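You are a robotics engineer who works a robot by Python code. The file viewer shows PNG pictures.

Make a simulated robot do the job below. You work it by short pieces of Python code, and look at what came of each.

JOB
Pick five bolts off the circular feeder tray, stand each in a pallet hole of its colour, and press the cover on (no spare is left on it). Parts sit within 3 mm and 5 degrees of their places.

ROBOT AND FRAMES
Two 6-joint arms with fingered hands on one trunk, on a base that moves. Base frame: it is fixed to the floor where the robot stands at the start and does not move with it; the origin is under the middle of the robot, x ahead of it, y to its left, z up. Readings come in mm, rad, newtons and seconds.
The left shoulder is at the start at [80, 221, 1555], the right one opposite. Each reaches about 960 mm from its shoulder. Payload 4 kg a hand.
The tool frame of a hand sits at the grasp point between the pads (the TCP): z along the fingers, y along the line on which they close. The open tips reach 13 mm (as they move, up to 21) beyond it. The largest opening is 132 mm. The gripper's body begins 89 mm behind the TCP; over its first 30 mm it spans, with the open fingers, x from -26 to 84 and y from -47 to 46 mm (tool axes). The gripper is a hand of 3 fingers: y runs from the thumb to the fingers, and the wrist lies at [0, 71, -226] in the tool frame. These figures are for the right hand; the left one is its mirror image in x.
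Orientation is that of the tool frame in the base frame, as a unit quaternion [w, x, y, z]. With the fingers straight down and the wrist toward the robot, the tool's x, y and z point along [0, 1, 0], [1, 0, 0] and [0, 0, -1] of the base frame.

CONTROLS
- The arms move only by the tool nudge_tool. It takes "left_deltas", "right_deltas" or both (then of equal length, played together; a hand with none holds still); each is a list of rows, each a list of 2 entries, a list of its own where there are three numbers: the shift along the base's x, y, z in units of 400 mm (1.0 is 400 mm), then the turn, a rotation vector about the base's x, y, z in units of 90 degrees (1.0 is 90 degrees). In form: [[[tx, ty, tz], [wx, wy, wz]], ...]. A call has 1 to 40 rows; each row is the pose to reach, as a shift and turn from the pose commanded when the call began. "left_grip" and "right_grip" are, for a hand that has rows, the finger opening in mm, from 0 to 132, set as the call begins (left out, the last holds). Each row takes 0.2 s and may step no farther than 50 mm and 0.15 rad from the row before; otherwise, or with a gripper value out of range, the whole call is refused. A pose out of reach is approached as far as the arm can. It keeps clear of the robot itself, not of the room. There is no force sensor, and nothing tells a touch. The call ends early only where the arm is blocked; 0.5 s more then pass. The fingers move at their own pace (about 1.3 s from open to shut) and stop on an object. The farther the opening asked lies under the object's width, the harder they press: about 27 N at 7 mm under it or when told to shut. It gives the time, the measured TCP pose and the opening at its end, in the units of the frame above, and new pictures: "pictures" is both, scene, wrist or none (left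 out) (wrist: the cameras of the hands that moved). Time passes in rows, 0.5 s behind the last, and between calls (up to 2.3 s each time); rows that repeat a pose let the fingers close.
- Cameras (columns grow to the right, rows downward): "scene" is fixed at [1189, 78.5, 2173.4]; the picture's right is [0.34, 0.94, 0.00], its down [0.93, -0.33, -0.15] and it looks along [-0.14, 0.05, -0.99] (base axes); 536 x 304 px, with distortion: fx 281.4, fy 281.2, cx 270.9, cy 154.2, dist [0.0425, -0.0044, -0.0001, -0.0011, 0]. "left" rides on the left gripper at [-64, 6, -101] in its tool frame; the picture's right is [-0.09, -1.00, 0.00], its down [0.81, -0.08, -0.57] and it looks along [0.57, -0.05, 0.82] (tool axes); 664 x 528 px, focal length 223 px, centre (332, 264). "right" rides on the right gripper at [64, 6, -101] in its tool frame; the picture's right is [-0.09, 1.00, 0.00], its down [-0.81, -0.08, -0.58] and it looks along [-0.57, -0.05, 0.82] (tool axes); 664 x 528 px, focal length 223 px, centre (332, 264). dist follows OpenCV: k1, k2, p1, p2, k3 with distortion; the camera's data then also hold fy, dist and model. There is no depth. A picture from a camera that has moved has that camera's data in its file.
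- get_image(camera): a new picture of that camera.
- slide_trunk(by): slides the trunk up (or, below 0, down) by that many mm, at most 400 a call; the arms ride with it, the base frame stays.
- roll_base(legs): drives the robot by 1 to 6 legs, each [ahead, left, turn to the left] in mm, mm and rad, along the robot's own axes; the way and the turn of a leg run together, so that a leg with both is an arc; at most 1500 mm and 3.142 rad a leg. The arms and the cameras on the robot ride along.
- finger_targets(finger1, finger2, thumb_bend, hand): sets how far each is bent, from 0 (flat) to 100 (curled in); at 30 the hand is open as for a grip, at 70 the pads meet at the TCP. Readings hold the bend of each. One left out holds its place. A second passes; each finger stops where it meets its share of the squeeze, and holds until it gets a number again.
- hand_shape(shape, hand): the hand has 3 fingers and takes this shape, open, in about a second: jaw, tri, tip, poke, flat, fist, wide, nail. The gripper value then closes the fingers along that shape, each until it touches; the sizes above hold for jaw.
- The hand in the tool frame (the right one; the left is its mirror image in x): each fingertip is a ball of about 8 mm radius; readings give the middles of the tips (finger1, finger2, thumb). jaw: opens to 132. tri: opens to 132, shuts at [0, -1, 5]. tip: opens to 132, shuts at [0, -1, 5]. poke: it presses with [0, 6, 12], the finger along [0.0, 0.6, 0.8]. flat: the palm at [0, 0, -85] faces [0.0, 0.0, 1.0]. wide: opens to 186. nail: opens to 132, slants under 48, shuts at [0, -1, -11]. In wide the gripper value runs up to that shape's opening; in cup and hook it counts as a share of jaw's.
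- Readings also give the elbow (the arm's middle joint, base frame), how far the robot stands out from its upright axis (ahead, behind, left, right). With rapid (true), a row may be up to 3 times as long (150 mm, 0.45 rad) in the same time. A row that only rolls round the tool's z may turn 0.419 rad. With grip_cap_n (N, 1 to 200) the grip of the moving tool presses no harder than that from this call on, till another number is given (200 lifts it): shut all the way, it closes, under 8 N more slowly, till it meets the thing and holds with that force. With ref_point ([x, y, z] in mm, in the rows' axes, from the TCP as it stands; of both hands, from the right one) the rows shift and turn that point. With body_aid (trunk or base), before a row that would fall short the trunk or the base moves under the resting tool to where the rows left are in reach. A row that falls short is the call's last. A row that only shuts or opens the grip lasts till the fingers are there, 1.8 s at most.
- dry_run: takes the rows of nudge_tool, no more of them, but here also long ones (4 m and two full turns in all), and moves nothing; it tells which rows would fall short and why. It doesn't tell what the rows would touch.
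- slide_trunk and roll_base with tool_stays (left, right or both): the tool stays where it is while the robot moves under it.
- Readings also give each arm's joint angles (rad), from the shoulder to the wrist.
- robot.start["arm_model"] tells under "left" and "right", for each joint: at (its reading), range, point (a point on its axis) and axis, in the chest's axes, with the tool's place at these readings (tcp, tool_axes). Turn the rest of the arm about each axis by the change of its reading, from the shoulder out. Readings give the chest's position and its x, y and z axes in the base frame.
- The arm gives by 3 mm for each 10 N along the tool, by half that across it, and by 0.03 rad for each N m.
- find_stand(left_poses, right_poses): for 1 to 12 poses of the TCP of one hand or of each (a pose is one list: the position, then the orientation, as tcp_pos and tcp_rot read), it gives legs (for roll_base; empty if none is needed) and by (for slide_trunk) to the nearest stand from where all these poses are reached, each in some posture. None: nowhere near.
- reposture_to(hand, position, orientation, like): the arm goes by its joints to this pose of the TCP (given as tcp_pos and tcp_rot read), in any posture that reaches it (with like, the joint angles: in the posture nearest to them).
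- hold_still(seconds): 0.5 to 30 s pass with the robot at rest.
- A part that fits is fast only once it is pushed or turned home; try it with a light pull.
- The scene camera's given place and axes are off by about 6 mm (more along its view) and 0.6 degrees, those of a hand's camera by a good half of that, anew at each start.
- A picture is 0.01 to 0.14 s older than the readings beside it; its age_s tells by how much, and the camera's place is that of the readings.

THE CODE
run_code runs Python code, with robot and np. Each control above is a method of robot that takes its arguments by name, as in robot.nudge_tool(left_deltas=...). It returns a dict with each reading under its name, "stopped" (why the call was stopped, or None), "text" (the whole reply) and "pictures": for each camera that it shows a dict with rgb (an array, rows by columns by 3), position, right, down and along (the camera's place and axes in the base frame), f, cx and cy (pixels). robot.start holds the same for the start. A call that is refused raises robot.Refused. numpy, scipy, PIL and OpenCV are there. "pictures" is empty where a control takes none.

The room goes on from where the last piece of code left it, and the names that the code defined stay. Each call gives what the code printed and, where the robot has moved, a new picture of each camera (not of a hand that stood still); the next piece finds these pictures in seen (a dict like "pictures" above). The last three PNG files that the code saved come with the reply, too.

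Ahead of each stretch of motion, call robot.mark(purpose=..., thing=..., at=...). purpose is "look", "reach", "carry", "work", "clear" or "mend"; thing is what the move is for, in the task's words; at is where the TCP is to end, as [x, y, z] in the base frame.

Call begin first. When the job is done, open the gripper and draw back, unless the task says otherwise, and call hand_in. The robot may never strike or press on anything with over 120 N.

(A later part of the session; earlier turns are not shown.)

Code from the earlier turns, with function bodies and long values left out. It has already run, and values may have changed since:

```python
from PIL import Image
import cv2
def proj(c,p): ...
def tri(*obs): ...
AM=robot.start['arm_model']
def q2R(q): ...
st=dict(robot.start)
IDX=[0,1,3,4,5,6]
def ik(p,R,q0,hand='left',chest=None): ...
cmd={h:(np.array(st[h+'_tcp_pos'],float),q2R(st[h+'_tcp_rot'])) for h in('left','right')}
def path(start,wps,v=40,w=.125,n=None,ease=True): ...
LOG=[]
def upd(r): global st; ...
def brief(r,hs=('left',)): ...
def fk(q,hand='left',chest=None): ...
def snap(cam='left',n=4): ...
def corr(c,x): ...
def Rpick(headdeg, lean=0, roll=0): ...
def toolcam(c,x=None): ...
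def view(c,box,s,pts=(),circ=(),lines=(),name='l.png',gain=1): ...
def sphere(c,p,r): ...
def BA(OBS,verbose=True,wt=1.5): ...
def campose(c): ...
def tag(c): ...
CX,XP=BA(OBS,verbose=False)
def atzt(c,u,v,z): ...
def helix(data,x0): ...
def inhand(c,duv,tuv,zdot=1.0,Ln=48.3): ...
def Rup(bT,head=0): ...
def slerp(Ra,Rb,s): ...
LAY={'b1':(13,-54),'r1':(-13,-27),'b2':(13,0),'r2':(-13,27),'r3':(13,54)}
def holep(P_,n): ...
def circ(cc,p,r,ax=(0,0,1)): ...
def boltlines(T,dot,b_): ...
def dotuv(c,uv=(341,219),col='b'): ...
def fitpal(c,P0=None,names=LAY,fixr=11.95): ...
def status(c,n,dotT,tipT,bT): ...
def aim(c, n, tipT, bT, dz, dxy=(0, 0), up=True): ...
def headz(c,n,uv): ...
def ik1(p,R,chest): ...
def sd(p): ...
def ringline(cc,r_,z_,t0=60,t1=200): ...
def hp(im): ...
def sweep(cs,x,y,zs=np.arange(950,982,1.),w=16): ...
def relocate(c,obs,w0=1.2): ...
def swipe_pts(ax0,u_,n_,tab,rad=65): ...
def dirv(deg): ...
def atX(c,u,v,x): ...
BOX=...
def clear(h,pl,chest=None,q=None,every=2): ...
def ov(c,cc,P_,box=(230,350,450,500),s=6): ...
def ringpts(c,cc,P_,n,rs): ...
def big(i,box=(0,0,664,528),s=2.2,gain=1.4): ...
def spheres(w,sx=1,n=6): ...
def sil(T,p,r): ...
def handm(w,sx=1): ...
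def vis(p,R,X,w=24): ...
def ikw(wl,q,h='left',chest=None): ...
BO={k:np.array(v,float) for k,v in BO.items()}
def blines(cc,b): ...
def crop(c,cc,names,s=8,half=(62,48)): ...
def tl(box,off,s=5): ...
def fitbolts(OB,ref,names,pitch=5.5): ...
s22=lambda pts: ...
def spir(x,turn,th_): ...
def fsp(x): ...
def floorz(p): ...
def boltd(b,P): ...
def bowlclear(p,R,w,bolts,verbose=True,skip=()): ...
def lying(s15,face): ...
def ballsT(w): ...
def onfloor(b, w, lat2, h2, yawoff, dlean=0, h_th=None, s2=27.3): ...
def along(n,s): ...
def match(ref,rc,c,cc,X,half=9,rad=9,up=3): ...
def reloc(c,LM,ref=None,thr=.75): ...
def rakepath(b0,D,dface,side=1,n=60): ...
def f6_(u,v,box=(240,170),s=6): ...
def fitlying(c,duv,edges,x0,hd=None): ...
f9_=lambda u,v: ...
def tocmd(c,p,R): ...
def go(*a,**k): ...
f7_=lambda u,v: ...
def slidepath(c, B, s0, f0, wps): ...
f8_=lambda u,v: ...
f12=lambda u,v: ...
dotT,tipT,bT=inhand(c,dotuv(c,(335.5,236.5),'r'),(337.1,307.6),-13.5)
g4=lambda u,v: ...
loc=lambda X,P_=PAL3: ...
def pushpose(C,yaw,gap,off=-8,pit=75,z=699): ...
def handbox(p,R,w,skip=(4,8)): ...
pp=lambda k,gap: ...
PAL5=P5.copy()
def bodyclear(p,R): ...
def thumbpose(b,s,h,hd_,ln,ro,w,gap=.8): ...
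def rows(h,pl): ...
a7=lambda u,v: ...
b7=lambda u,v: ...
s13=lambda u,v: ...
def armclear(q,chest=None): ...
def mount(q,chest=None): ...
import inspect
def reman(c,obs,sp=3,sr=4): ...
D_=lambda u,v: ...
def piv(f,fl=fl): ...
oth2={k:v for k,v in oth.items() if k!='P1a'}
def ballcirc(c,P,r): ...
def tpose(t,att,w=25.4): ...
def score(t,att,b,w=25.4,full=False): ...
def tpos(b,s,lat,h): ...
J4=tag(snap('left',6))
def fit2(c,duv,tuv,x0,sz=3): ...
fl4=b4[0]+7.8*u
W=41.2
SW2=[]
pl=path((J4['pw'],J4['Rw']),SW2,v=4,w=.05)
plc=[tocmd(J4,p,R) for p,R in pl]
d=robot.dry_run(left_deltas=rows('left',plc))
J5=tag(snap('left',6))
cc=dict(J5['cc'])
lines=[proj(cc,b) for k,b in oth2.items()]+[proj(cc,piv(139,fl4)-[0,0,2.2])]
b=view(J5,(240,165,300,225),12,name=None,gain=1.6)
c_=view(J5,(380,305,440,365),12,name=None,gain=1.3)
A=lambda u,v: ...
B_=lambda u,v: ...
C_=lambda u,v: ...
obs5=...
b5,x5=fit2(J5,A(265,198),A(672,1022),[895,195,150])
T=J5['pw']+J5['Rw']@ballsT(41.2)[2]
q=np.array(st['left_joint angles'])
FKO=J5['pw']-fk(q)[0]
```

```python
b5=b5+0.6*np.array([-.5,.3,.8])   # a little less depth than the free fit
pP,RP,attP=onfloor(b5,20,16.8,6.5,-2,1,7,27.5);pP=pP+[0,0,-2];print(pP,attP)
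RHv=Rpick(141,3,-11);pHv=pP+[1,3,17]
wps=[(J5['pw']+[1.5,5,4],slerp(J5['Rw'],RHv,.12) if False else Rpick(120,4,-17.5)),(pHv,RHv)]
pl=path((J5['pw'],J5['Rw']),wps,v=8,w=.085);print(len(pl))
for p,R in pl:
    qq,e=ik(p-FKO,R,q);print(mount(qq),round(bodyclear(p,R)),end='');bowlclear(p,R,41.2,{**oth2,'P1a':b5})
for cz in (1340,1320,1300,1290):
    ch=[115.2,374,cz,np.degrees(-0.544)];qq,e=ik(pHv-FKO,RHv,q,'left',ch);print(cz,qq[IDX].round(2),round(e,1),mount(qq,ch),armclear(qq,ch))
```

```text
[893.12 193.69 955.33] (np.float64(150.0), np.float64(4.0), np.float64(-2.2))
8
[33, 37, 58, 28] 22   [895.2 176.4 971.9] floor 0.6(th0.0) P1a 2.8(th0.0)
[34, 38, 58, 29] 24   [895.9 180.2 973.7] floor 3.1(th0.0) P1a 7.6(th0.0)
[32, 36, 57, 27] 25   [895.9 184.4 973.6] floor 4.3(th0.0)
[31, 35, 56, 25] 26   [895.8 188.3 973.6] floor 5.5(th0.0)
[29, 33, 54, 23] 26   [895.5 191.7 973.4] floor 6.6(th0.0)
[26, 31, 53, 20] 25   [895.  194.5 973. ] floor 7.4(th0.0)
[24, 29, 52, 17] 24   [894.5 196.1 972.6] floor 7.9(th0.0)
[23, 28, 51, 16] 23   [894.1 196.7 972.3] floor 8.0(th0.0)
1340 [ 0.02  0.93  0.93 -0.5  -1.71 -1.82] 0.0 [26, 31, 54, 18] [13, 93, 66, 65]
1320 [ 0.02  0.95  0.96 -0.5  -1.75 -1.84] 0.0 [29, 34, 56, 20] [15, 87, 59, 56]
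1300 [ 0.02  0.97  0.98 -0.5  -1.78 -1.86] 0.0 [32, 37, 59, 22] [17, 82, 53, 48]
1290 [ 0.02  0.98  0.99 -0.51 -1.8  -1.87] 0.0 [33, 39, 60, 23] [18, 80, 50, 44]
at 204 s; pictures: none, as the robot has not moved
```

```python
print(np.array(AM['left']['range']).round(2))
for i,r in enumerate(LOG):
    if 'left_joint angles' in r:
        cp=r['chest position'];ax=np.array(r['chest axes']);R=q2R(r['left_tcp_rot'])
        print(i,r.get('time_s',r.get('t')),np.round(r['left_tcp_pos']),'z',R[:,2].round(2),'cam',(-R[:,0]).round(2),np.round(cp),round(np.degrees(np.arctan2(ax[0][1],ax[0][0]))),np.array(r['left_joint angles'])[IDX].round(2),r['left_grip_width'])
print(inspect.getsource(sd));print([(i,np.round(b).tolist()) for i,b in enumerate(BOX)])
```

```text
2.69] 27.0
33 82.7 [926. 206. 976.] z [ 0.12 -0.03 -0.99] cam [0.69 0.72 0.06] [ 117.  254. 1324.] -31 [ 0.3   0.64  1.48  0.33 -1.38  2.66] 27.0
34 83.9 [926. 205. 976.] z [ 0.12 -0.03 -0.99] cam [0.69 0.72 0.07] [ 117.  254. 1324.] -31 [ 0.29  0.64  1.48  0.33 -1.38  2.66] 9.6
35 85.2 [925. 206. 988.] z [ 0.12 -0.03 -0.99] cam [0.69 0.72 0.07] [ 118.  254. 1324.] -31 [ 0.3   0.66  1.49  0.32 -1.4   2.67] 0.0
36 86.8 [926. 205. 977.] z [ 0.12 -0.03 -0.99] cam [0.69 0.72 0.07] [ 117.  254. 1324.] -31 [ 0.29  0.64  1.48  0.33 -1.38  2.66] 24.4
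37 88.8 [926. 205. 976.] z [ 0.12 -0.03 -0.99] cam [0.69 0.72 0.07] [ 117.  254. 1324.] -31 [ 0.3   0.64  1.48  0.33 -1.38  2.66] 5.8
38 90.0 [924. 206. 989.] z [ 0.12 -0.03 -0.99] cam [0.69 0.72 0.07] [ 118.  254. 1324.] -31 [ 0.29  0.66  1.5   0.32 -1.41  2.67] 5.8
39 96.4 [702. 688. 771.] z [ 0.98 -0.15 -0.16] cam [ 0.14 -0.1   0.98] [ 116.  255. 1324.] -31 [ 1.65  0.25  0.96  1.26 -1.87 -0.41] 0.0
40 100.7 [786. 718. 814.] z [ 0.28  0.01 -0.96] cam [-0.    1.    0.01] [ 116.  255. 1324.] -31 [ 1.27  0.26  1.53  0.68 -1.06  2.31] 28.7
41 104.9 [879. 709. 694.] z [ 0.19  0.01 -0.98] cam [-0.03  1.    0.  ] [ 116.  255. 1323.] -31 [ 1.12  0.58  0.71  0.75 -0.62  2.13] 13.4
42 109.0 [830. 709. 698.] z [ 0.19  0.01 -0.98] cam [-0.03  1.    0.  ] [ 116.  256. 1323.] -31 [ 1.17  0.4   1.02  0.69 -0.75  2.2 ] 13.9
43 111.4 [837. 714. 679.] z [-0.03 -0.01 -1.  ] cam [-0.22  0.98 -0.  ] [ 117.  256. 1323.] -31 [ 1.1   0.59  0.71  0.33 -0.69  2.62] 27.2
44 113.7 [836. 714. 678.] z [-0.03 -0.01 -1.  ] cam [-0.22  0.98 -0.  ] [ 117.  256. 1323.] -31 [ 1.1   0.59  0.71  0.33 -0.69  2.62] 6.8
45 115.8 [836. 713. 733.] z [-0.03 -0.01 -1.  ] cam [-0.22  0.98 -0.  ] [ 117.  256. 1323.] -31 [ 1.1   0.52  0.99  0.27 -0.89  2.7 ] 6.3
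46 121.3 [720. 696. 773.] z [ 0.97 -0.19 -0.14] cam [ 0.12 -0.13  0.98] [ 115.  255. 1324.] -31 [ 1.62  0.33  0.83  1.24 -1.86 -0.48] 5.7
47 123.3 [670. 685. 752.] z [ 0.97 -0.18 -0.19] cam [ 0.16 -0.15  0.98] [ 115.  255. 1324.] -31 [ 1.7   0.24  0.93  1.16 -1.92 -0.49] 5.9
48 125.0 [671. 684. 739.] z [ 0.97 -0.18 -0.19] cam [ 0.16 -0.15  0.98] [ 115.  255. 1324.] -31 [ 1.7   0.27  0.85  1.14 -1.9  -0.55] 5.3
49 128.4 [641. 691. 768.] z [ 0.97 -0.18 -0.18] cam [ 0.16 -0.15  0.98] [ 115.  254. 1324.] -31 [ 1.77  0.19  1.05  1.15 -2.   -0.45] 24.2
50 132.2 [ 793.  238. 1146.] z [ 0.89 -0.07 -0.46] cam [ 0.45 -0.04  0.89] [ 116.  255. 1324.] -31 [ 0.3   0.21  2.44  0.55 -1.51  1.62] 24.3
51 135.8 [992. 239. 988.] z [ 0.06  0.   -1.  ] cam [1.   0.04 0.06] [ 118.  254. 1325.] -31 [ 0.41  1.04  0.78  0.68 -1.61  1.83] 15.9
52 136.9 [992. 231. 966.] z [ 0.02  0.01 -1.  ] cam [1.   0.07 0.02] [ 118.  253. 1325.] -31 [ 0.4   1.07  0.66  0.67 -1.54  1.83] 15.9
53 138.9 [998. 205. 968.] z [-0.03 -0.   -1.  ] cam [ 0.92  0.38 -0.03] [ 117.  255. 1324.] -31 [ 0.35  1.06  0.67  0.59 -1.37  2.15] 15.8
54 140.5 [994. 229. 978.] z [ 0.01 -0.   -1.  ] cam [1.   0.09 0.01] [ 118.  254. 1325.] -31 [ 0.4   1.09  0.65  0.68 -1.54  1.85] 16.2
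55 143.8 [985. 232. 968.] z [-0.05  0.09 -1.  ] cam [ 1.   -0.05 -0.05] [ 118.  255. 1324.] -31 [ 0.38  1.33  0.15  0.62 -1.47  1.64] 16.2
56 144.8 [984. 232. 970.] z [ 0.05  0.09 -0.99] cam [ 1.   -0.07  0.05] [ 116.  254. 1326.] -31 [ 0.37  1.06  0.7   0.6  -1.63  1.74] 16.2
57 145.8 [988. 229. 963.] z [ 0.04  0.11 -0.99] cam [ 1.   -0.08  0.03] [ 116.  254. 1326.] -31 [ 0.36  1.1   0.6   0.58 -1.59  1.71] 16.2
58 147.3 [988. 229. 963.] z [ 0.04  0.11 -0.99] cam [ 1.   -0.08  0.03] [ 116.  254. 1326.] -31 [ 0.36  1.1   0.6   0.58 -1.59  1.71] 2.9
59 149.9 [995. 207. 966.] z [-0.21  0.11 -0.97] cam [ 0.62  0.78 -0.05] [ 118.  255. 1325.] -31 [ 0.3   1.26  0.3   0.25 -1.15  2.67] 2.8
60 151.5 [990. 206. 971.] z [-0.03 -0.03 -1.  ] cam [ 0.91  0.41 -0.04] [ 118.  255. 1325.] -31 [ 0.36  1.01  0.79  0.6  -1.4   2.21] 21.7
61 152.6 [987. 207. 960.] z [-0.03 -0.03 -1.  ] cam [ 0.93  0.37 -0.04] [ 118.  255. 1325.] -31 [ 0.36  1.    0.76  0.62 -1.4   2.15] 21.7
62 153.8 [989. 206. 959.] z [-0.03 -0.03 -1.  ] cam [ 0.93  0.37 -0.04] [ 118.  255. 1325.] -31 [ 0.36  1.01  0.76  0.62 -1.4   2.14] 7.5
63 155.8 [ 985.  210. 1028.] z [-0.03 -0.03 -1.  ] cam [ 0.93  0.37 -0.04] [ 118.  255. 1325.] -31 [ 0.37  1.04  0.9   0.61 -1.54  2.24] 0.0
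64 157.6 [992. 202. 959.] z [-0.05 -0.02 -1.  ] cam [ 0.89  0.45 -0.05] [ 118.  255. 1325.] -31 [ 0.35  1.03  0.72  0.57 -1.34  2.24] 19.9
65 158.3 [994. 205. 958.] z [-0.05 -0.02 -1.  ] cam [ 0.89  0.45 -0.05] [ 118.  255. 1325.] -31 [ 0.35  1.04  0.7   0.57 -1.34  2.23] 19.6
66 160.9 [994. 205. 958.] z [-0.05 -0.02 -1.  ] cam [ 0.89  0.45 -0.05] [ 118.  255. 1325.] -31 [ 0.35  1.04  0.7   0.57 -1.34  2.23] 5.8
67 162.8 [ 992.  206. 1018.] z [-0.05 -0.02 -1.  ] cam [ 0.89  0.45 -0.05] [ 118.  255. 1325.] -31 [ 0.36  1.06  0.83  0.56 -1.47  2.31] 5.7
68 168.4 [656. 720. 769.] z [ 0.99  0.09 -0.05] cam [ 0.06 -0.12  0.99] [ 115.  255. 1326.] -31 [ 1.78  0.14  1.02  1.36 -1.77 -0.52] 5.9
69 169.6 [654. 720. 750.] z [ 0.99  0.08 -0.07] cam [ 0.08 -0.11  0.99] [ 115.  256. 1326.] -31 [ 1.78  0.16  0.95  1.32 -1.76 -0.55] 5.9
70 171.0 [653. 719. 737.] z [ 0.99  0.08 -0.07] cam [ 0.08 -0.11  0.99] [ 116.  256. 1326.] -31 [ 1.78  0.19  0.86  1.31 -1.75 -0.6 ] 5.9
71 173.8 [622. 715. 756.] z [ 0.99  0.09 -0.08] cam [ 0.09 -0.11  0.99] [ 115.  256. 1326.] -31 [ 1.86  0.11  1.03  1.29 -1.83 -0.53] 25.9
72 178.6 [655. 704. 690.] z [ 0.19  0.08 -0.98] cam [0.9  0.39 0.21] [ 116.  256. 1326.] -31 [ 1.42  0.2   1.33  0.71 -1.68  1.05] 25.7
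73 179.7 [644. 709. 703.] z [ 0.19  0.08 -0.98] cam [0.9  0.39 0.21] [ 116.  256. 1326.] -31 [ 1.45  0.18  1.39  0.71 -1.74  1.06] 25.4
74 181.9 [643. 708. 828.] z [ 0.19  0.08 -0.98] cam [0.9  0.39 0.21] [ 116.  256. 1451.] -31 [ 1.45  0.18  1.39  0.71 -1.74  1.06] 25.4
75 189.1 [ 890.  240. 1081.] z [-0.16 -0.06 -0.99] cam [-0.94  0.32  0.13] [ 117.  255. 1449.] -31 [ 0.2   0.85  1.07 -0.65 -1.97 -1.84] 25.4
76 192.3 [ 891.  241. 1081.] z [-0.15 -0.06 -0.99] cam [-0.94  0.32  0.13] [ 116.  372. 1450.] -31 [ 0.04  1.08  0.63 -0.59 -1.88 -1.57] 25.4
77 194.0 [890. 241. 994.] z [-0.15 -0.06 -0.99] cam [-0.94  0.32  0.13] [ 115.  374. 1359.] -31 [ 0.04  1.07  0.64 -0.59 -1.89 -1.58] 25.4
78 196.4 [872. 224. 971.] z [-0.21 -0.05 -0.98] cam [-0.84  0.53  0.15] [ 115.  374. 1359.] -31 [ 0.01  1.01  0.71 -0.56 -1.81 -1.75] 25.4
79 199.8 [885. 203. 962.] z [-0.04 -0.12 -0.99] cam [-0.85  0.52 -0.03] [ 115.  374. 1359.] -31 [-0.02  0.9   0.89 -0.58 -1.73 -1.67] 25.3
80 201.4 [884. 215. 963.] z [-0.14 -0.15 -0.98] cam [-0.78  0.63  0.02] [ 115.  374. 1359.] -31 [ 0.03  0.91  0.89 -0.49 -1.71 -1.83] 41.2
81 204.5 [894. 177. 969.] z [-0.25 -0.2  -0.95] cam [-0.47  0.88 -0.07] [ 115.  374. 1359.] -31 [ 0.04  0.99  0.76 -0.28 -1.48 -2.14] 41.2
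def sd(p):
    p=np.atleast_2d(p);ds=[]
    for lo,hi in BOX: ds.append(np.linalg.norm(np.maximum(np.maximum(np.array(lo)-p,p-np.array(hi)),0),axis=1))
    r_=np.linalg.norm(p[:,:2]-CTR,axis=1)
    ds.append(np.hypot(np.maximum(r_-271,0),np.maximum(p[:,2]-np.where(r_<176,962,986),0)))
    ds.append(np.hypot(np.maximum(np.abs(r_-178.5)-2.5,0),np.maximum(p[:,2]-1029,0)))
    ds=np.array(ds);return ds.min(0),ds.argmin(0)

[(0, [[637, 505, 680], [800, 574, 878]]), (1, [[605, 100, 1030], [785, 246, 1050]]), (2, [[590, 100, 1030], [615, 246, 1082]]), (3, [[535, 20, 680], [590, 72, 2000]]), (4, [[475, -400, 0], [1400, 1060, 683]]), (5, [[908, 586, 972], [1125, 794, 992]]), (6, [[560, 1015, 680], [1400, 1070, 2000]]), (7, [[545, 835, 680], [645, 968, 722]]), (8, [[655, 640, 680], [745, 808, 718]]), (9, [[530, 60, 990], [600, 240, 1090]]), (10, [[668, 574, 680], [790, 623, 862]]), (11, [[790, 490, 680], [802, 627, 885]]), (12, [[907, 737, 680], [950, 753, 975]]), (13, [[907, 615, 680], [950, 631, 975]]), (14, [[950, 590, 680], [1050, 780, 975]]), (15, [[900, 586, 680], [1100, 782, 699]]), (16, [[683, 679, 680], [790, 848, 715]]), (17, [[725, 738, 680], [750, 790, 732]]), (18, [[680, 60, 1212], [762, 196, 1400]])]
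at 204 s; pictures: none, as the robot has not moved
```

```python
print(PAL5, {n:holep(PAL5,n).round(1) for n in LAY}, LAY)
for nm in ('dotT','tipT','bT'): print(nm,globals().get(nm))
ch=[115.2,374,1300,np.degrees(-0.544)]
hr3=holep(PAL5,'r3')+[-2.3,-1,-1.2]
for hd_ in (12,17,20):
  for dz in (25,3,-8):
    R=Rup(bT,hd_);p=hr3+[0,0,dz]-R@tipT
    qq,e=ik(p,R,np.array([1.7,.15,0,1.1,1.3,-1.75,-.5]),'left',ch);print(hd_,dz,p.round(),R[:,2].round(2),qq[IDX].round(2),round(e,1))
```

```text
[700.01 731.95 717.     9.16  12.06] {'b1': array([721.4, 680.7, 717. ]), 'r1': array([691.5, 703.2, 717. ]), 'b2': array([712.8, 734. , 717. ]), 'r2': array([682.9, 756.5, 717. ]), 'r3': array([704.2, 787.3, 717. ])} {'b1': (13, -54), 'r1': (-13, -27), 'b2': (13, 0), 'r2': (-13, 27), 'r3': (13, 54)}
dotT [-16.39  -0.29 -13.5 ]
tipT [31.45 -5.95 -9.99]
bT [ 0.99 -0.12  0.07]
12 25 [713. 791. 772.] [ 0.97  0.21 -0.07] [ 1.54 -0.03  1.33  1.47 -1.45 -0.3 ] 0.0
12 3 [713. 791. 750.] [ 0.97  0.21 -0.07] [ 1.54 -0.01  1.23  1.48 -1.44 -0.37] 0.0
12 -8 [713. 791. 739.] [ 0.97  0.21 -0.07] [ 1.54  0.01  1.18  1.48 -1.44 -0.41] 0.0
17 25 [713. 792. 772.] [ 0.95  0.3  -0.07] [ 1.51 -0.08  1.38  1.5  -1.34 -0.29] 0.0
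17 3 [713. 792. 750.] [ 0.95  0.3  -0.07] [ 1.51 -0.05  1.29  1.51 -1.33 -0.36] 0.0
17 -8 [713. 792. 739.] [ 0.95  0.3  -0.07] [ 1.51 -0.04  1.23  1.52 -1.33 -0.4 ] 0.0
20 25 [713. 793. 772.] [ 0.94  0.35 -0.07] [ 1.49 -0.1   1.41  1.51 -1.27 -0.28] 0.0
20 3 [713. 793. 750.] [ 0.94  0.35 -0.07] [ 1.49 -0.08  1.31  1.54 -1.27 -0.36] 0.0
20 -8 [713. 793. 739.] [ 0.94  0.35 -0.07] [ 1.49 -0.06  1.26  1.55 -1.26 -0.39] 0.0
at 204 s; pictures: none, as the robot has not moved
```

```python
robot.mark(purpose='reach',thing='red bolt on the feeder tray',at=pP.round().tolist())
plc=[tocmd(J5,p,R) for p,R in pl]
r=go(pl=plc,pictures=None);print(mount(np.array(st['left_joint angles'])))
assert not r['stopped']
z0=st['chest position'][2]
r=robot.slide_trunk(by=-58,tool_stays='left');upd(r);LOG.append(r);brief(r,['left']);print(r['text'][:200])
cmd['right']=(cmd['right'][0]+[0,0,st['chest position'][2]-z0],cmd['right'][1])
q=np.array(st['left_joint angles']);print(mount(q),armclear(q))
J6=tag(snap('left',6));J6['cc']=corr(J6,CX);print(J6['tcp'],pHv)
cc=dict(J6['cc']);cc['position']=cc['position']+(J5['pw']-J5['tcp'])
lines=[proj(cc,b) for k,b in oth2.items()]+[proj(cc,b5)]
view(J6,(200,150,480,450),4,lines=lines,gain=1.3)
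```

```text
t 206.4 stopped None chest [115.1, 374.2, 1358.8] [113.1, 374.6, -0.544]
left [893.1 200.8 972.6] err [-1.4  2.6  2.1] rot err deg [-0.08 -0.05 -0.  ] w 40.9 q [0.014, 0.909, 0.0, 0.915, -0.499, -1.67, -1.798] tips [[-12.2, 29.0, -10.7], [11.9, 28.8, -10.5], [-0.1, -30.2, -11.3]]
[23, 29, 51, 16]
t 207.8 stopped None chest [115.0, 374.8, 1303.9] [113.1, 374.6, -0.544]
left [893.7 200.7 972.5] err [-0.8  2.5  2. ] rot err deg [-0.08 -0.05 -0.  ] w 40.9 q [0.012, 0.956, 0.0, 0.995, -0.51, -1.782, -1.859] tips [[-12.2, 29.0, -10.7], [11.9, 28.8, -10.5], [-0.1, -30.2, -11.3]]
time_s: 207.8
left_tcp_pos: [893.7, 200.7, 972.5]
left_tcp_rot: [0.097, 0.937, -0.335, -0.006]
left_grip_width: 40.9
left_shape: nail
left_bend: [61.0, 61.0, 48.0]
left_fingertips: [[-12.2, 29.0, -10.
[30, 34, 55, 20] [15, 83, 54, 50]
[892.82 199.9  973.21] [894.12 196.69 972.33]
at 208 s; pictures: scene, right, left, l.png
```

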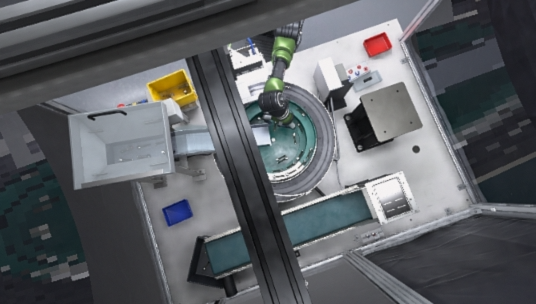

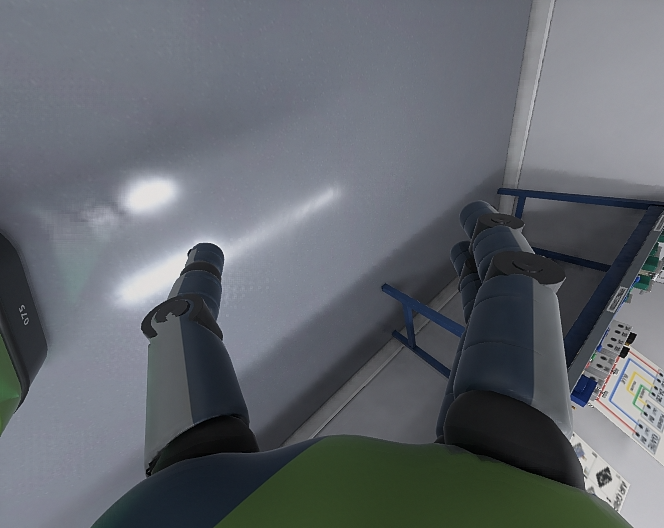

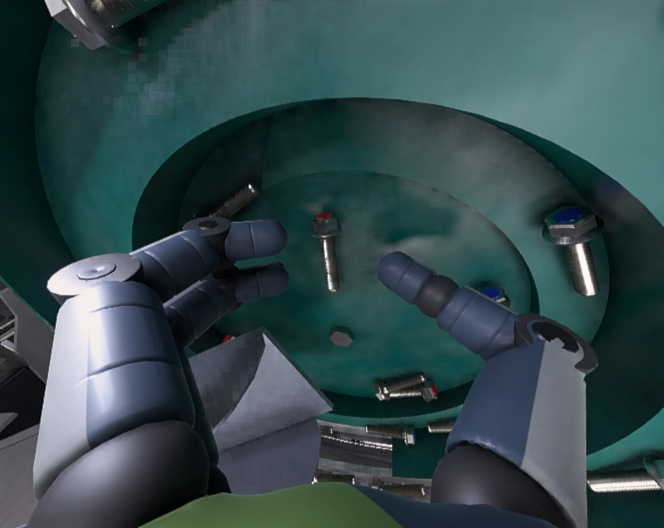

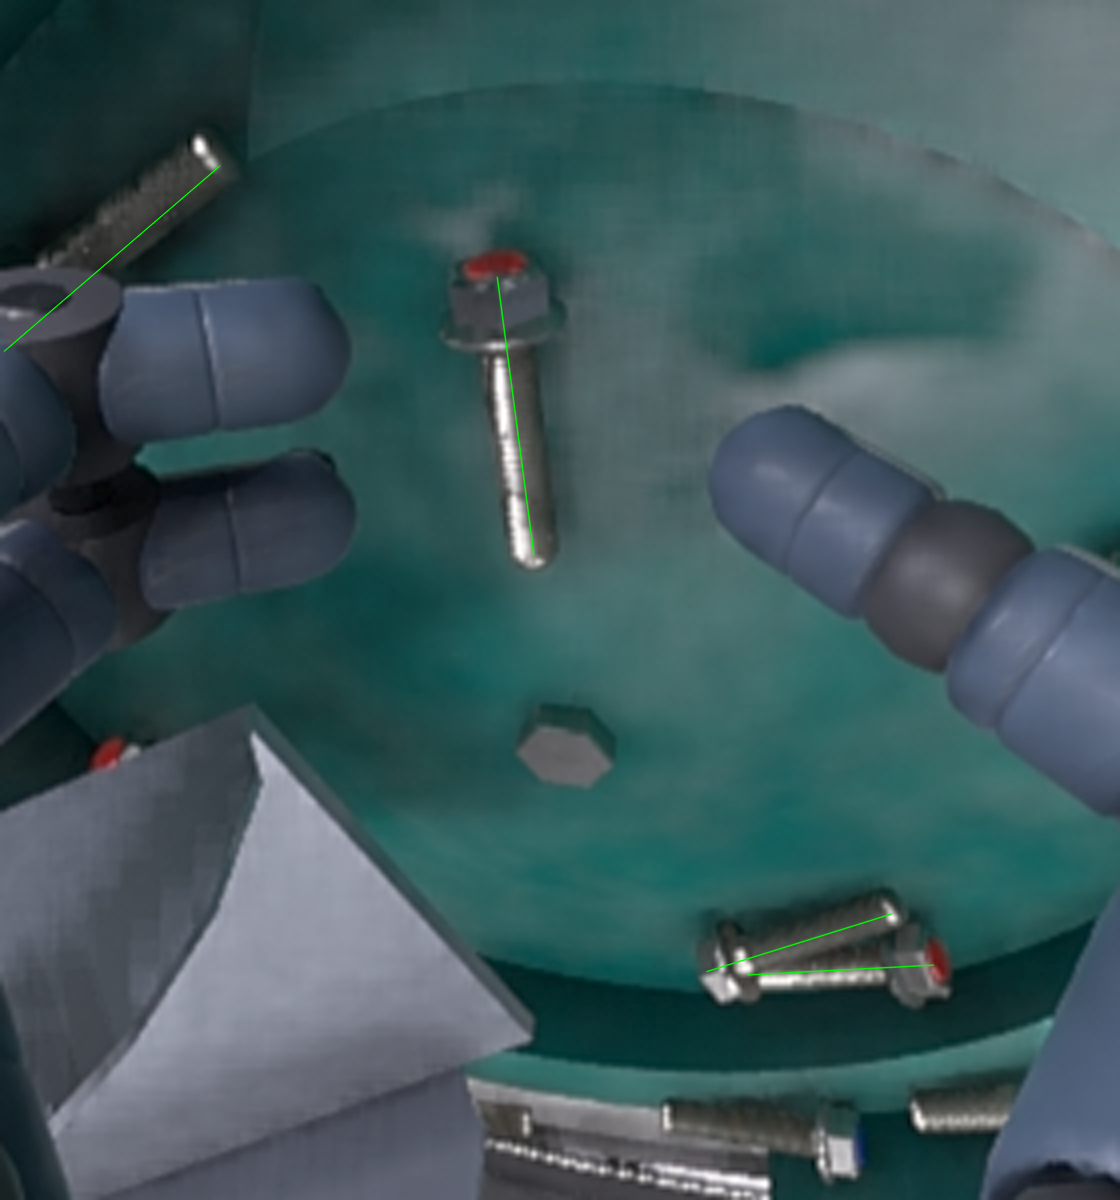

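```python
a=view(J6,(295,200,365,305),11,name='a.png',gain=1.4)
b=view(J6,(320,315,450,415),9,name='b.png',gain=1.3)
print(dotuv(J6,(323,216),'r'),dotuv(J6,(434,390),'r'),dotuv(J6,(567,215),'b'))
```

```text
(np.float64(322.99008686765455), np.float64(215.85273377618805)) (np.float64(433.5459770114942), np.float64(390.4913793103448)) (np.float64(566.8465287149497), np.float64(215.31578947368422))
at 208 s; pictures: a.png, b.png
```

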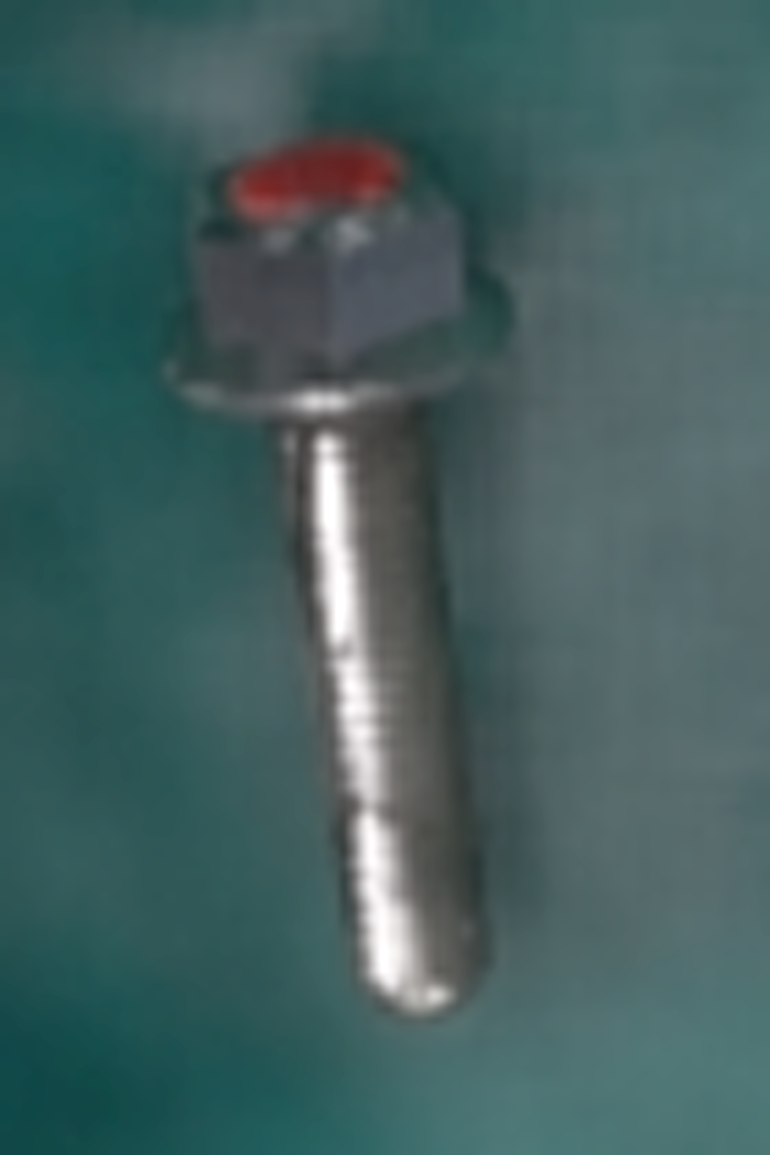

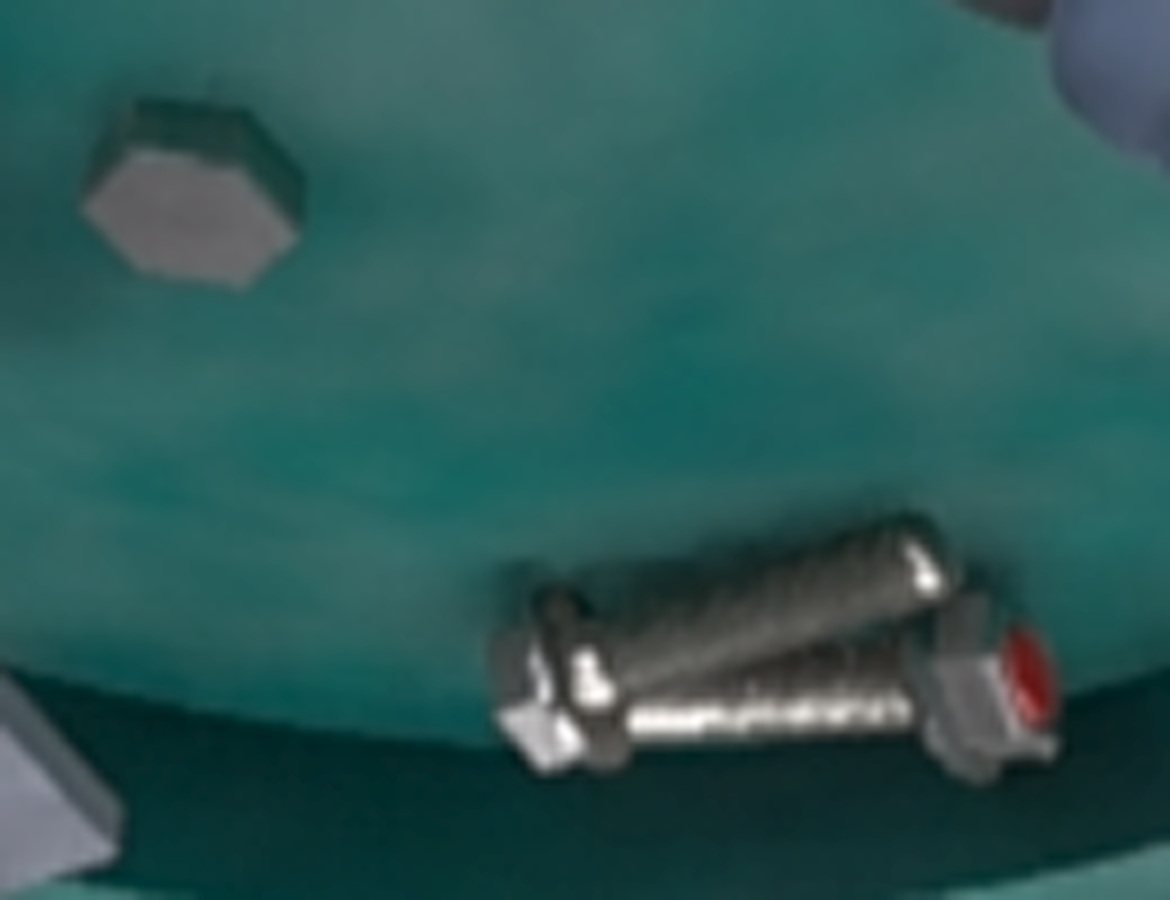

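```python
A=lambda u,v:np.array(f6_(u,v,(295,200),11));B_=lambda u,v:np.array(f6_(u,v,(320,315),9));S_=lambda u,v:np.array(f6_(u,v,(200,150),4))
obs6=[([960,160.5,974],B_(191,219),.7),(BO['P3a'][0],B_(1029,677),.6),(BO['P3b'][1],B_(922,560),1.2),(BO['S1'][1],S_(212,155),1.5),(BO['S4'][0],np.array([566.8,215.3]),4)]
print(reman(J6,obs6,sp=2.5,sr=3),J6['tcp'],pHv)
b6,x6=fit2(J6,A(317,178),A(424,972),[891,194,152]);print(b6)
A5=lambda u,v:np.array(f6_(u,v,(310,170),10))
print(tri([(J5['cc'],*A5(265,198)),(J6['cc'],*A(317,178))]),tri([(J5['cc'],*A5(674,1026)),(J6['cc'],*A(424,972))]))
view(J6,(295,200,365,305),11,name='a.png',gain=1.4,lines=blines(J6['cc'],b6))
def dotpx(c,b,p,R):
    T=toolcam(c);return proj(T,(b-p)@R)
for dz in (-1,-2,-3):
    p,R,att=onfloor(b6,20,16.8,6.5,-2,1,7,27.5);p=p+[0,0,dz];print(dz,p,att,dotpx(J6,b6,p,R).round(1).tolist(),((b6-p)@R).round(1).tolist())
```

```text
shift [ 1.4 -3.  -0.2 -0.3 -1.3 -1. ]
[[0.2, -0.2], [-0.5, 0.2], [0.8, 0.4], [0.4, -0.2], [-2.0, -0.9]]
[894.33 196.85 973.05] [892.82 199.9  973.21] [894.12 196.69 972.33]
bolt [890.3 195.1 152.   -0.4] [-0.  -0.  -0.   0.  -0.1]
[[877.01 202.13 968.51]
 [919.66 179.47 968.79]]
Traceback (most recent call last):
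  File "code192", line 6, in <module>
    print(tri([(J5['cc'],*A5(265,198)),(J6['cc'],*A(317,178))]),tri([(J5['cc'],*A5(674,1026)),(J6['cc'],*A(424,972))]))
          ~~~^^^^^^^^^^^^^^^^^^^^^^^^^^^^^^^^^^^^^^^^^^^^^^^^^^
  File "code3", line 22, in tri
    for c,u,v in obs:
        ^^^^^
ValueError: not enough values to unpack (expected 3, got 2)
at 208 s; pictures: none, as the robot has not moved
```

```python
print(tri((J5['cc'],*A5(265,198)),(J6['cc'],*A(317,178))),tri((J5['cc'],*A5(674,1026)),(J6['cc'],*A(424,972))))
view(J6,(295,200,365,305),11,name='a.png',gain=1.4,lines=blines(J6['cc'],b6))
def dotpx(c,b,p,R):
    T=toolcam(c);return proj(T,(b-p)@R)
for dz in (-1,-2,-3):
    p,R,att=onfloor(b6,20,16.8,6.5,-2,1,7,27.5);p=p+[0,0,dz];print(dz,p,att,dotpx(J6,b6,p,R).round(1).tolist(),((b6-p)@R).round(1).tolist())
print(J5['cc']['position'],J6['cc']['position'])
```

```text
(array([878. , 200.3, 964.8]), [0.1, 0.1]) (array([920.1, 179.2, 968.1]), [0.2, 0.2])
-1 [892.38 195.01 956.19] (np.float64(150.0), np.float64(4.0), np.float64(-2.3)) [[331.0, 235.6], [326.2, 308.2]] [[-16.0, 2.0, -13.4], [32.2, 0.2, -10.4]]
-2 [892.38 195.01 955.19] (np.float64(150.0), np.float64(4.0), np.float64(-2.3)) [[330.9, 236.8], [326.0, 309.6]] [[-15.9, 2.1, -14.4], [32.3, 0.3, -11.4]]
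-3 [892.38 195.01 954.19] (np.float64(150.0), np.float64(4.0), np.float64(-2.3)) [[330.8, 238.1], [325.9, 311.0]] [[-15.8, 2.1, -15.4], [32.3, 0.3, -12.4]]
[ 884.95  246.27 1061.63] [ 850.38  248.91 1068.47]
at 208 s; pictures: a.png
```

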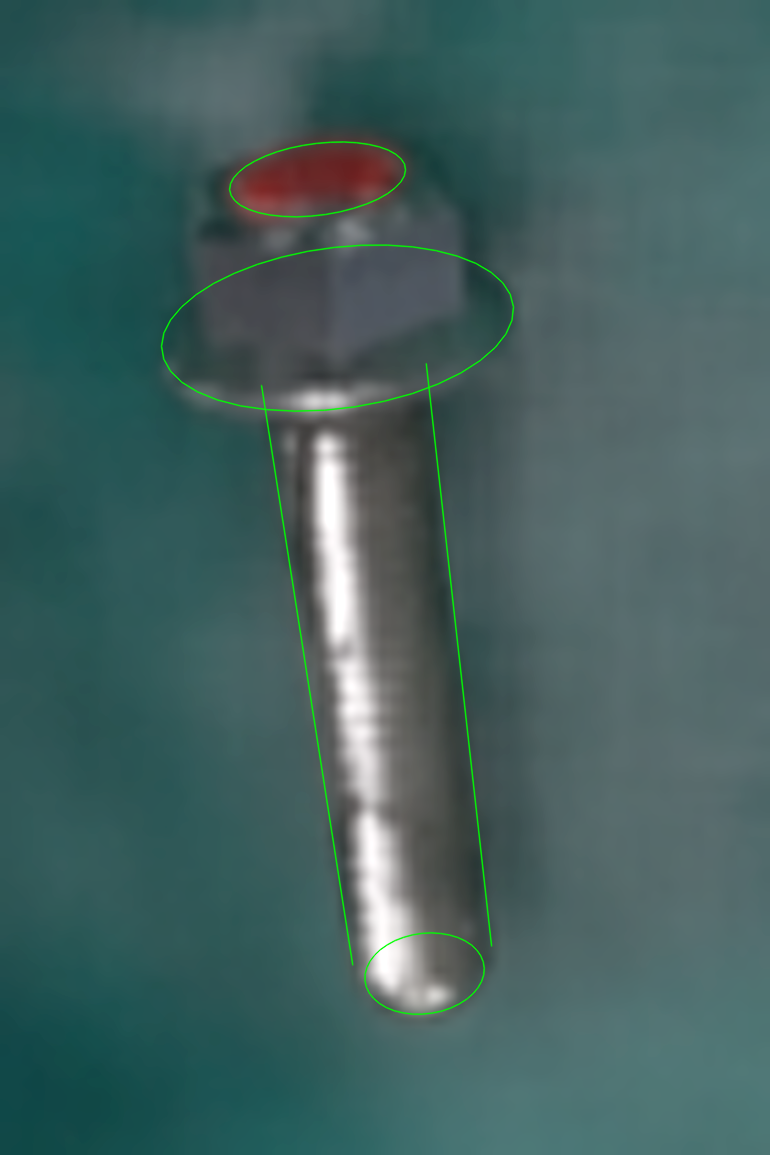

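```python
b6c=b6+np.array([0.5,-0.8,-1.7])
pP,RP,attP=onfloor(b6c,20,18.3,6.5,-3.5,1,7,27.5);pP=pP+[0,0,-2];print(pP,attP,dotpx(J6,b6c,pP,RP).round(1).tolist(),((b6c-pP)@RP).round(1).tolist())
Rm=Rpick(145,3.5,-6)
pl=path((J6['pw'],J6['Rw']),[(pP+[0.5,1,11],Rm),(pP+[0,0,5],RP),(pP,RP)],n=8)
q=np.array(st['left_joint angles']);FKO=J6['pw']-fk(q)[0]
for p,R in pl:
    qq,e=ik(p-FKO,R,q);print(min(mount(qq)),round(bodyclear(p,R)),end='');bowlclear(p,R,21,{**oth2,'P1a':b6c})
plc=[tocmd(J6,p,R) for p,R in pl]
r=go(pl=plc,pictures=None,left_grip=20,grip_cap_n=10);print(mount(np.array(st['left_joint angles'])))
J7=tag(snap('left',6));J7['cc']=corr(J7,CX);print(J7['tcp'])
T=toolcam(J7);bT_=(b6c-pP)@RP
view(J7,(260,195,420,335),8,lines=blines(T,bT_),gain=1.4)
print(dotuv(J7,(335,236),'r'))
```

```text
[892.73 192.97 955.33] (np.float64(148.5), np.float64(3.9), np.float64(-2.0)) [[333.0, 233.8], [329.8, 306.9]] [[-16.5, 1.2, -12.6], [31.6, -1.8, -9.7]]
19 23   [894.2 196.4 972.2] P1a 5.4(f10.0)
15 21   [893.8 195.5 970.5] P1a 4.4(f10.0)
12 17   [893.5 194.6 968.4] floor 7.4(th0.0) P1a 3.4(f10.0)
9 14   [893.2 193.9 966.2] floor 5.8(th0.0) P1a 2.6(f10.0)
7 11   [893.  193.4 964.5] floor 4.8(th0.0) chute 8.6(f22.7) P1a 2.4(f10.0)
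6 10   [892.8 193.  962.5] floor 3.3(th0.0) chute 7.9(f22.7) P1a 2.2(f10.0)
7 9   [892.7 193.  959.8] floor 0.9(th0.0) chute 7.7(f22.7) S1 7.9(f11.0) P1a 1.8(f10.0)
10 9   [892.7 193.  955.3] floor -3.5(th0.0) chute 7.0(f22.8) S1 4.6(f11.0) P1a 1.6(f10.0)
t 209.9 stopped None chest [114.5, 375.0, 1304.0] [113.1, 374.7, -0.542]
left [893.6 196.8 956.5] err [0.7 2.5 3.7] rot err deg [-0.04  0.06  0.17] w 20.1 q [-0.049, 0.946, 0.0, 0.941, -0.684, -1.794, -1.689] tips [[-11.3, 18.3, -11.0], [11.8, 18.0, -10.5], [-0.5, -18.9, -11.5]]
[20, 31, 61, 9]
[892.65 196.52 955.84]
(np.float64(329.7906768265351), np.float64(231.86732406992377))
at 210 s; pictures: scene, left, l.png
```

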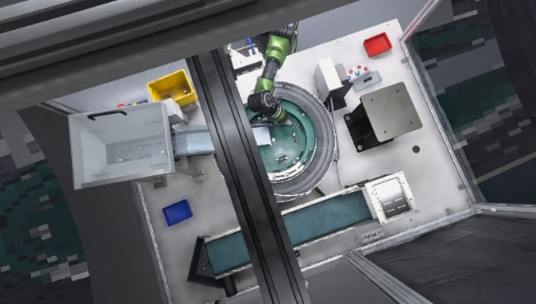

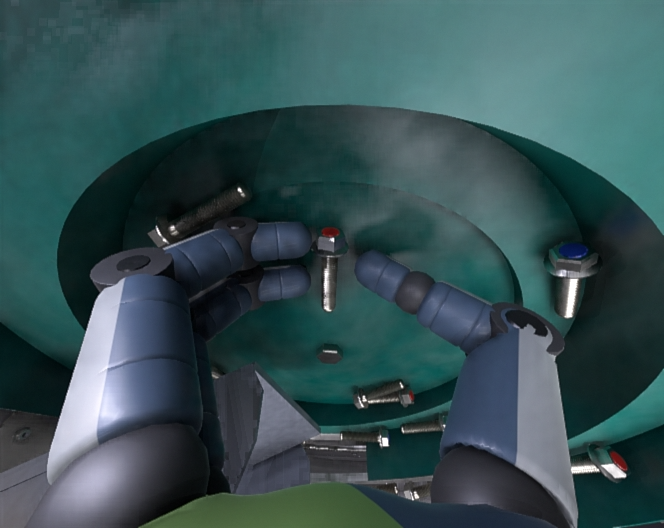

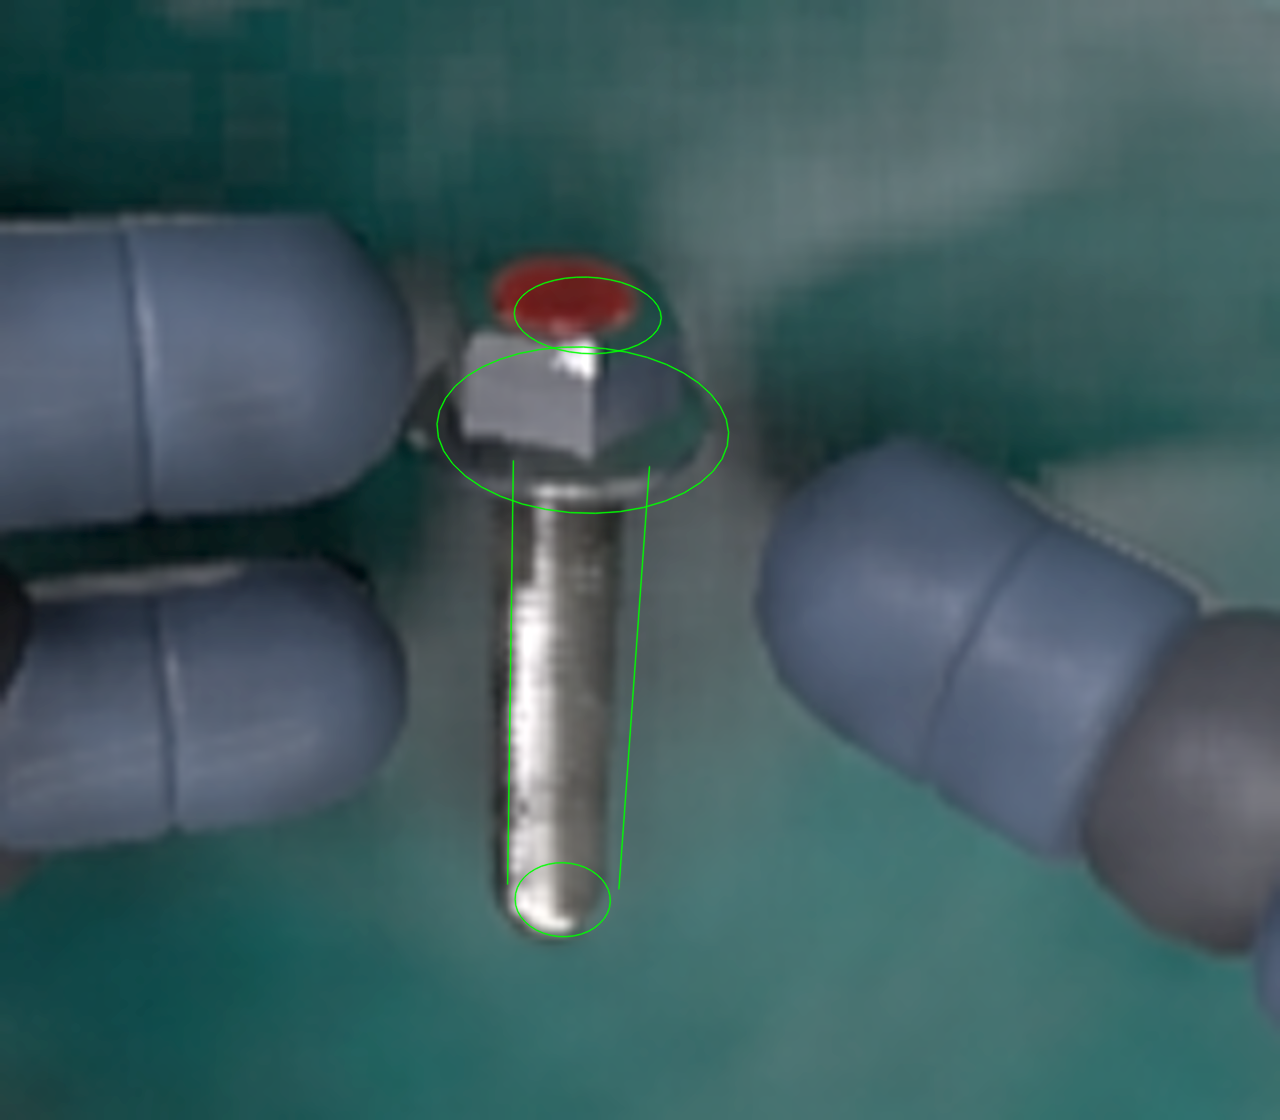

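```python
print([k for k in LOG[-1].keys()])
bk=[k for k in LOG[-1].keys() if 'base' in k or 'robot' in k];print(bk)
for r in LOG[-50:]:
    print(r['time_s'],[r.get(k) for k in bk][:1],np.round(r['chest position'],1))
s=snap('scene');view(s,(200,10,360,170),8,name='s.png')
Image.fromarray(cv2.resize((255*(J7['rgb']/255.)**.7).astype(np.uint8),None,fx=2,fy=2,interpolation=cv2.INTER_CUBIC)).save('l.png')
```

```text
['stopped', 'text', 'time_s', 'left_tcp_pos', 'left_tcp_rot', 'left_grip_width', 'left_shape', 'left_bend', 'left_fingertips', 'left_joint angles', 'left_elbow', 'right_tcp_pos', 'right_tcp_rot', 'right_grip_width', 'right_shape', 'right_bend', 'right_fingertips', 'right_joint angles', 'right_elbow', "left joints allow a turn about the tool's z of", 'trunk travel left (down, up)', 'robot x, y, heading', 'stands out', 'chest position', 'chest axes', 'pictures']
['robot x, y, heading']
85.2 [[112.8, 256.3, -0.545]] [ 117.5  253.7 1323.7]
86.8 [[112.8, 256.3, -0.545]] [ 117.4  253.7 1323.7]
88.8 [[112.8, 256.3, -0.545]] [ 117.3  253.7 1323.7]
90.0 [[112.8, 256.3, -0.545]] [ 117.5  253.7 1323.7]
96.4 [[112.8, 256.3, -0.545]] [ 115.7  255.1 1323.7]
100.7 [[112.8, 256.3, -0.545]] [ 116.2  255.  1323.7]
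104.9 [[112.8, 256.3, -0.545]] [ 116.5  255.4 1323.3]
109.0 [[112.8, 256.3, -0.545]] [ 116.5  255.6 1323.3]
111.4 [[112.8, 256.3, -0.545]] [ 116.6  255.7 1323.3]
113.7 [[112.8, 256.3, -0.545]] [ 116.6  255.6 1323.3]
115.8 [[112.8, 256.3, -0.545]] [ 116.6  255.6 1323.3]
121.3 [[112.8, 256.3, -0.545]] [ 115.3  254.7 1324.1]
123.3 [[112.8, 256.3, -0.545]] [ 115.1  254.6 1324.1]
125.0 [[112.8, 256.3, -0.545]] [ 115.1  254.6 1324.1]
128.4 [[112.8, 256.3, -0.545]] [ 114.9  254.5 1324.1]
132.2 [[112.8, 256.3, -0.545]] [ 116.   255.1 1324.1]
135.8 [[112.8, 256.3, -0.545]] [ 117.6  253.5 1325. ]
136.9 [[112.8, 256.3, -0.545]] [ 117.6  253.4 1325. ]
138.9 [[112.8, 256.3, -0.545]] [ 117.4  254.6 1324.2]
140.5 [[112.8, 256.3, -0.545]] [ 117.6  253.6 1325. ]
143.8 [[112.8, 256.3, -0.545]] [ 117.8  254.7 1324.5]
144.8 [[112.8, 256.3, -0.545]] [ 116.2  254.1 1326.2]
145.8 [[112.8, 256.3, -0.545]] [ 116.3  254.2 1326.1]
147.3 [[112.8, 256.3, -0.545]] [ 116.3  254.2 1326.2]
149.9 [[112.8, 256.3, -0.545]] [ 118.3  254.6 1325. ]
151.5 [[112.8, 256.3, -0.545]] [ 118.4  254.8 1325. ]
152.6 [[112.8, 256.3, -0.545]] [ 118.3  254.6 1325. ]
153.8 [[112.8, 256.3, -0.545]] [ 118.2  254.7 1324.9]
155.8 [[112.8, 256.3, -0.545]] [ 118.4  254.7 1325. ]
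157.6 [[112.8, 256.3, -0.545]] [ 118.3  254.7 1325. ]
158.3 [[112.8, 256.3, -0.545]] [ 118.3  254.7 1325. ]
160.9 [[112.8, 256.3, -0.545]] [ 118.4  254.7 1325. ]
162.8 [[112.8, 256.3, -0.545]] [ 118.3  254.7 1325. ]
168.4 [[112.8, 256.3, -0.545]] [ 115.4  255.3 1325.8]
169.6 [[112.8, 256.3, -0.545]] [ 115.4  255.5 1325.8]
171.0 [[112.8, 256.3, -0.545]] [ 115.5  255.6 1325.8]
173.8 [[112.8, 256.3, -0.545]] [ 115.3  255.5 1325.8]
178.6 [[112.8, 256.3, -0.545]] [ 115.6  255.5 1325.8]
179.7 [[112.8, 256.3, -0.545]] [ 115.9  255.5 1325.8]
181.9 [[112.8, 256.3, -0.545]] [ 115.9  255.9 1450.6]
189.1 [[112.8, 256.4, -0.545]] [ 117.2  254.8 1448.9]
192.3 [[113.2, 374.7, -0.544]] [ 116.3  372.4 1449.8]
194.0 [[113.2, 374.6, -0.544]] [ 115.2  374.2 1358.8]
196.4 [[113.1, 374.6, -0.544]] [ 115.2  374.  1358.8]
199.8 [[113.1, 374.6, -0.544]] [ 115.1  374.1 1358.8]
201.4 [[113.1, 374.6, -0.544]] [ 115.2  374.1 1358.8]
204.5 [[113.1, 374.6, -0.544]] [ 115.2  374.  1358.8]
206.4 [[113.1, 374.6, -0.544]] [ 115.1  374.2 1358.8]
207.8 [[113.1, 374.6, -0.544]] [ 115.   374.8 1303.9]
209.9 [[113.1, 374.7, -0.542]] [ 114.5  375.  1304. ]
at 210 s; pictures: s.png, l.png
```

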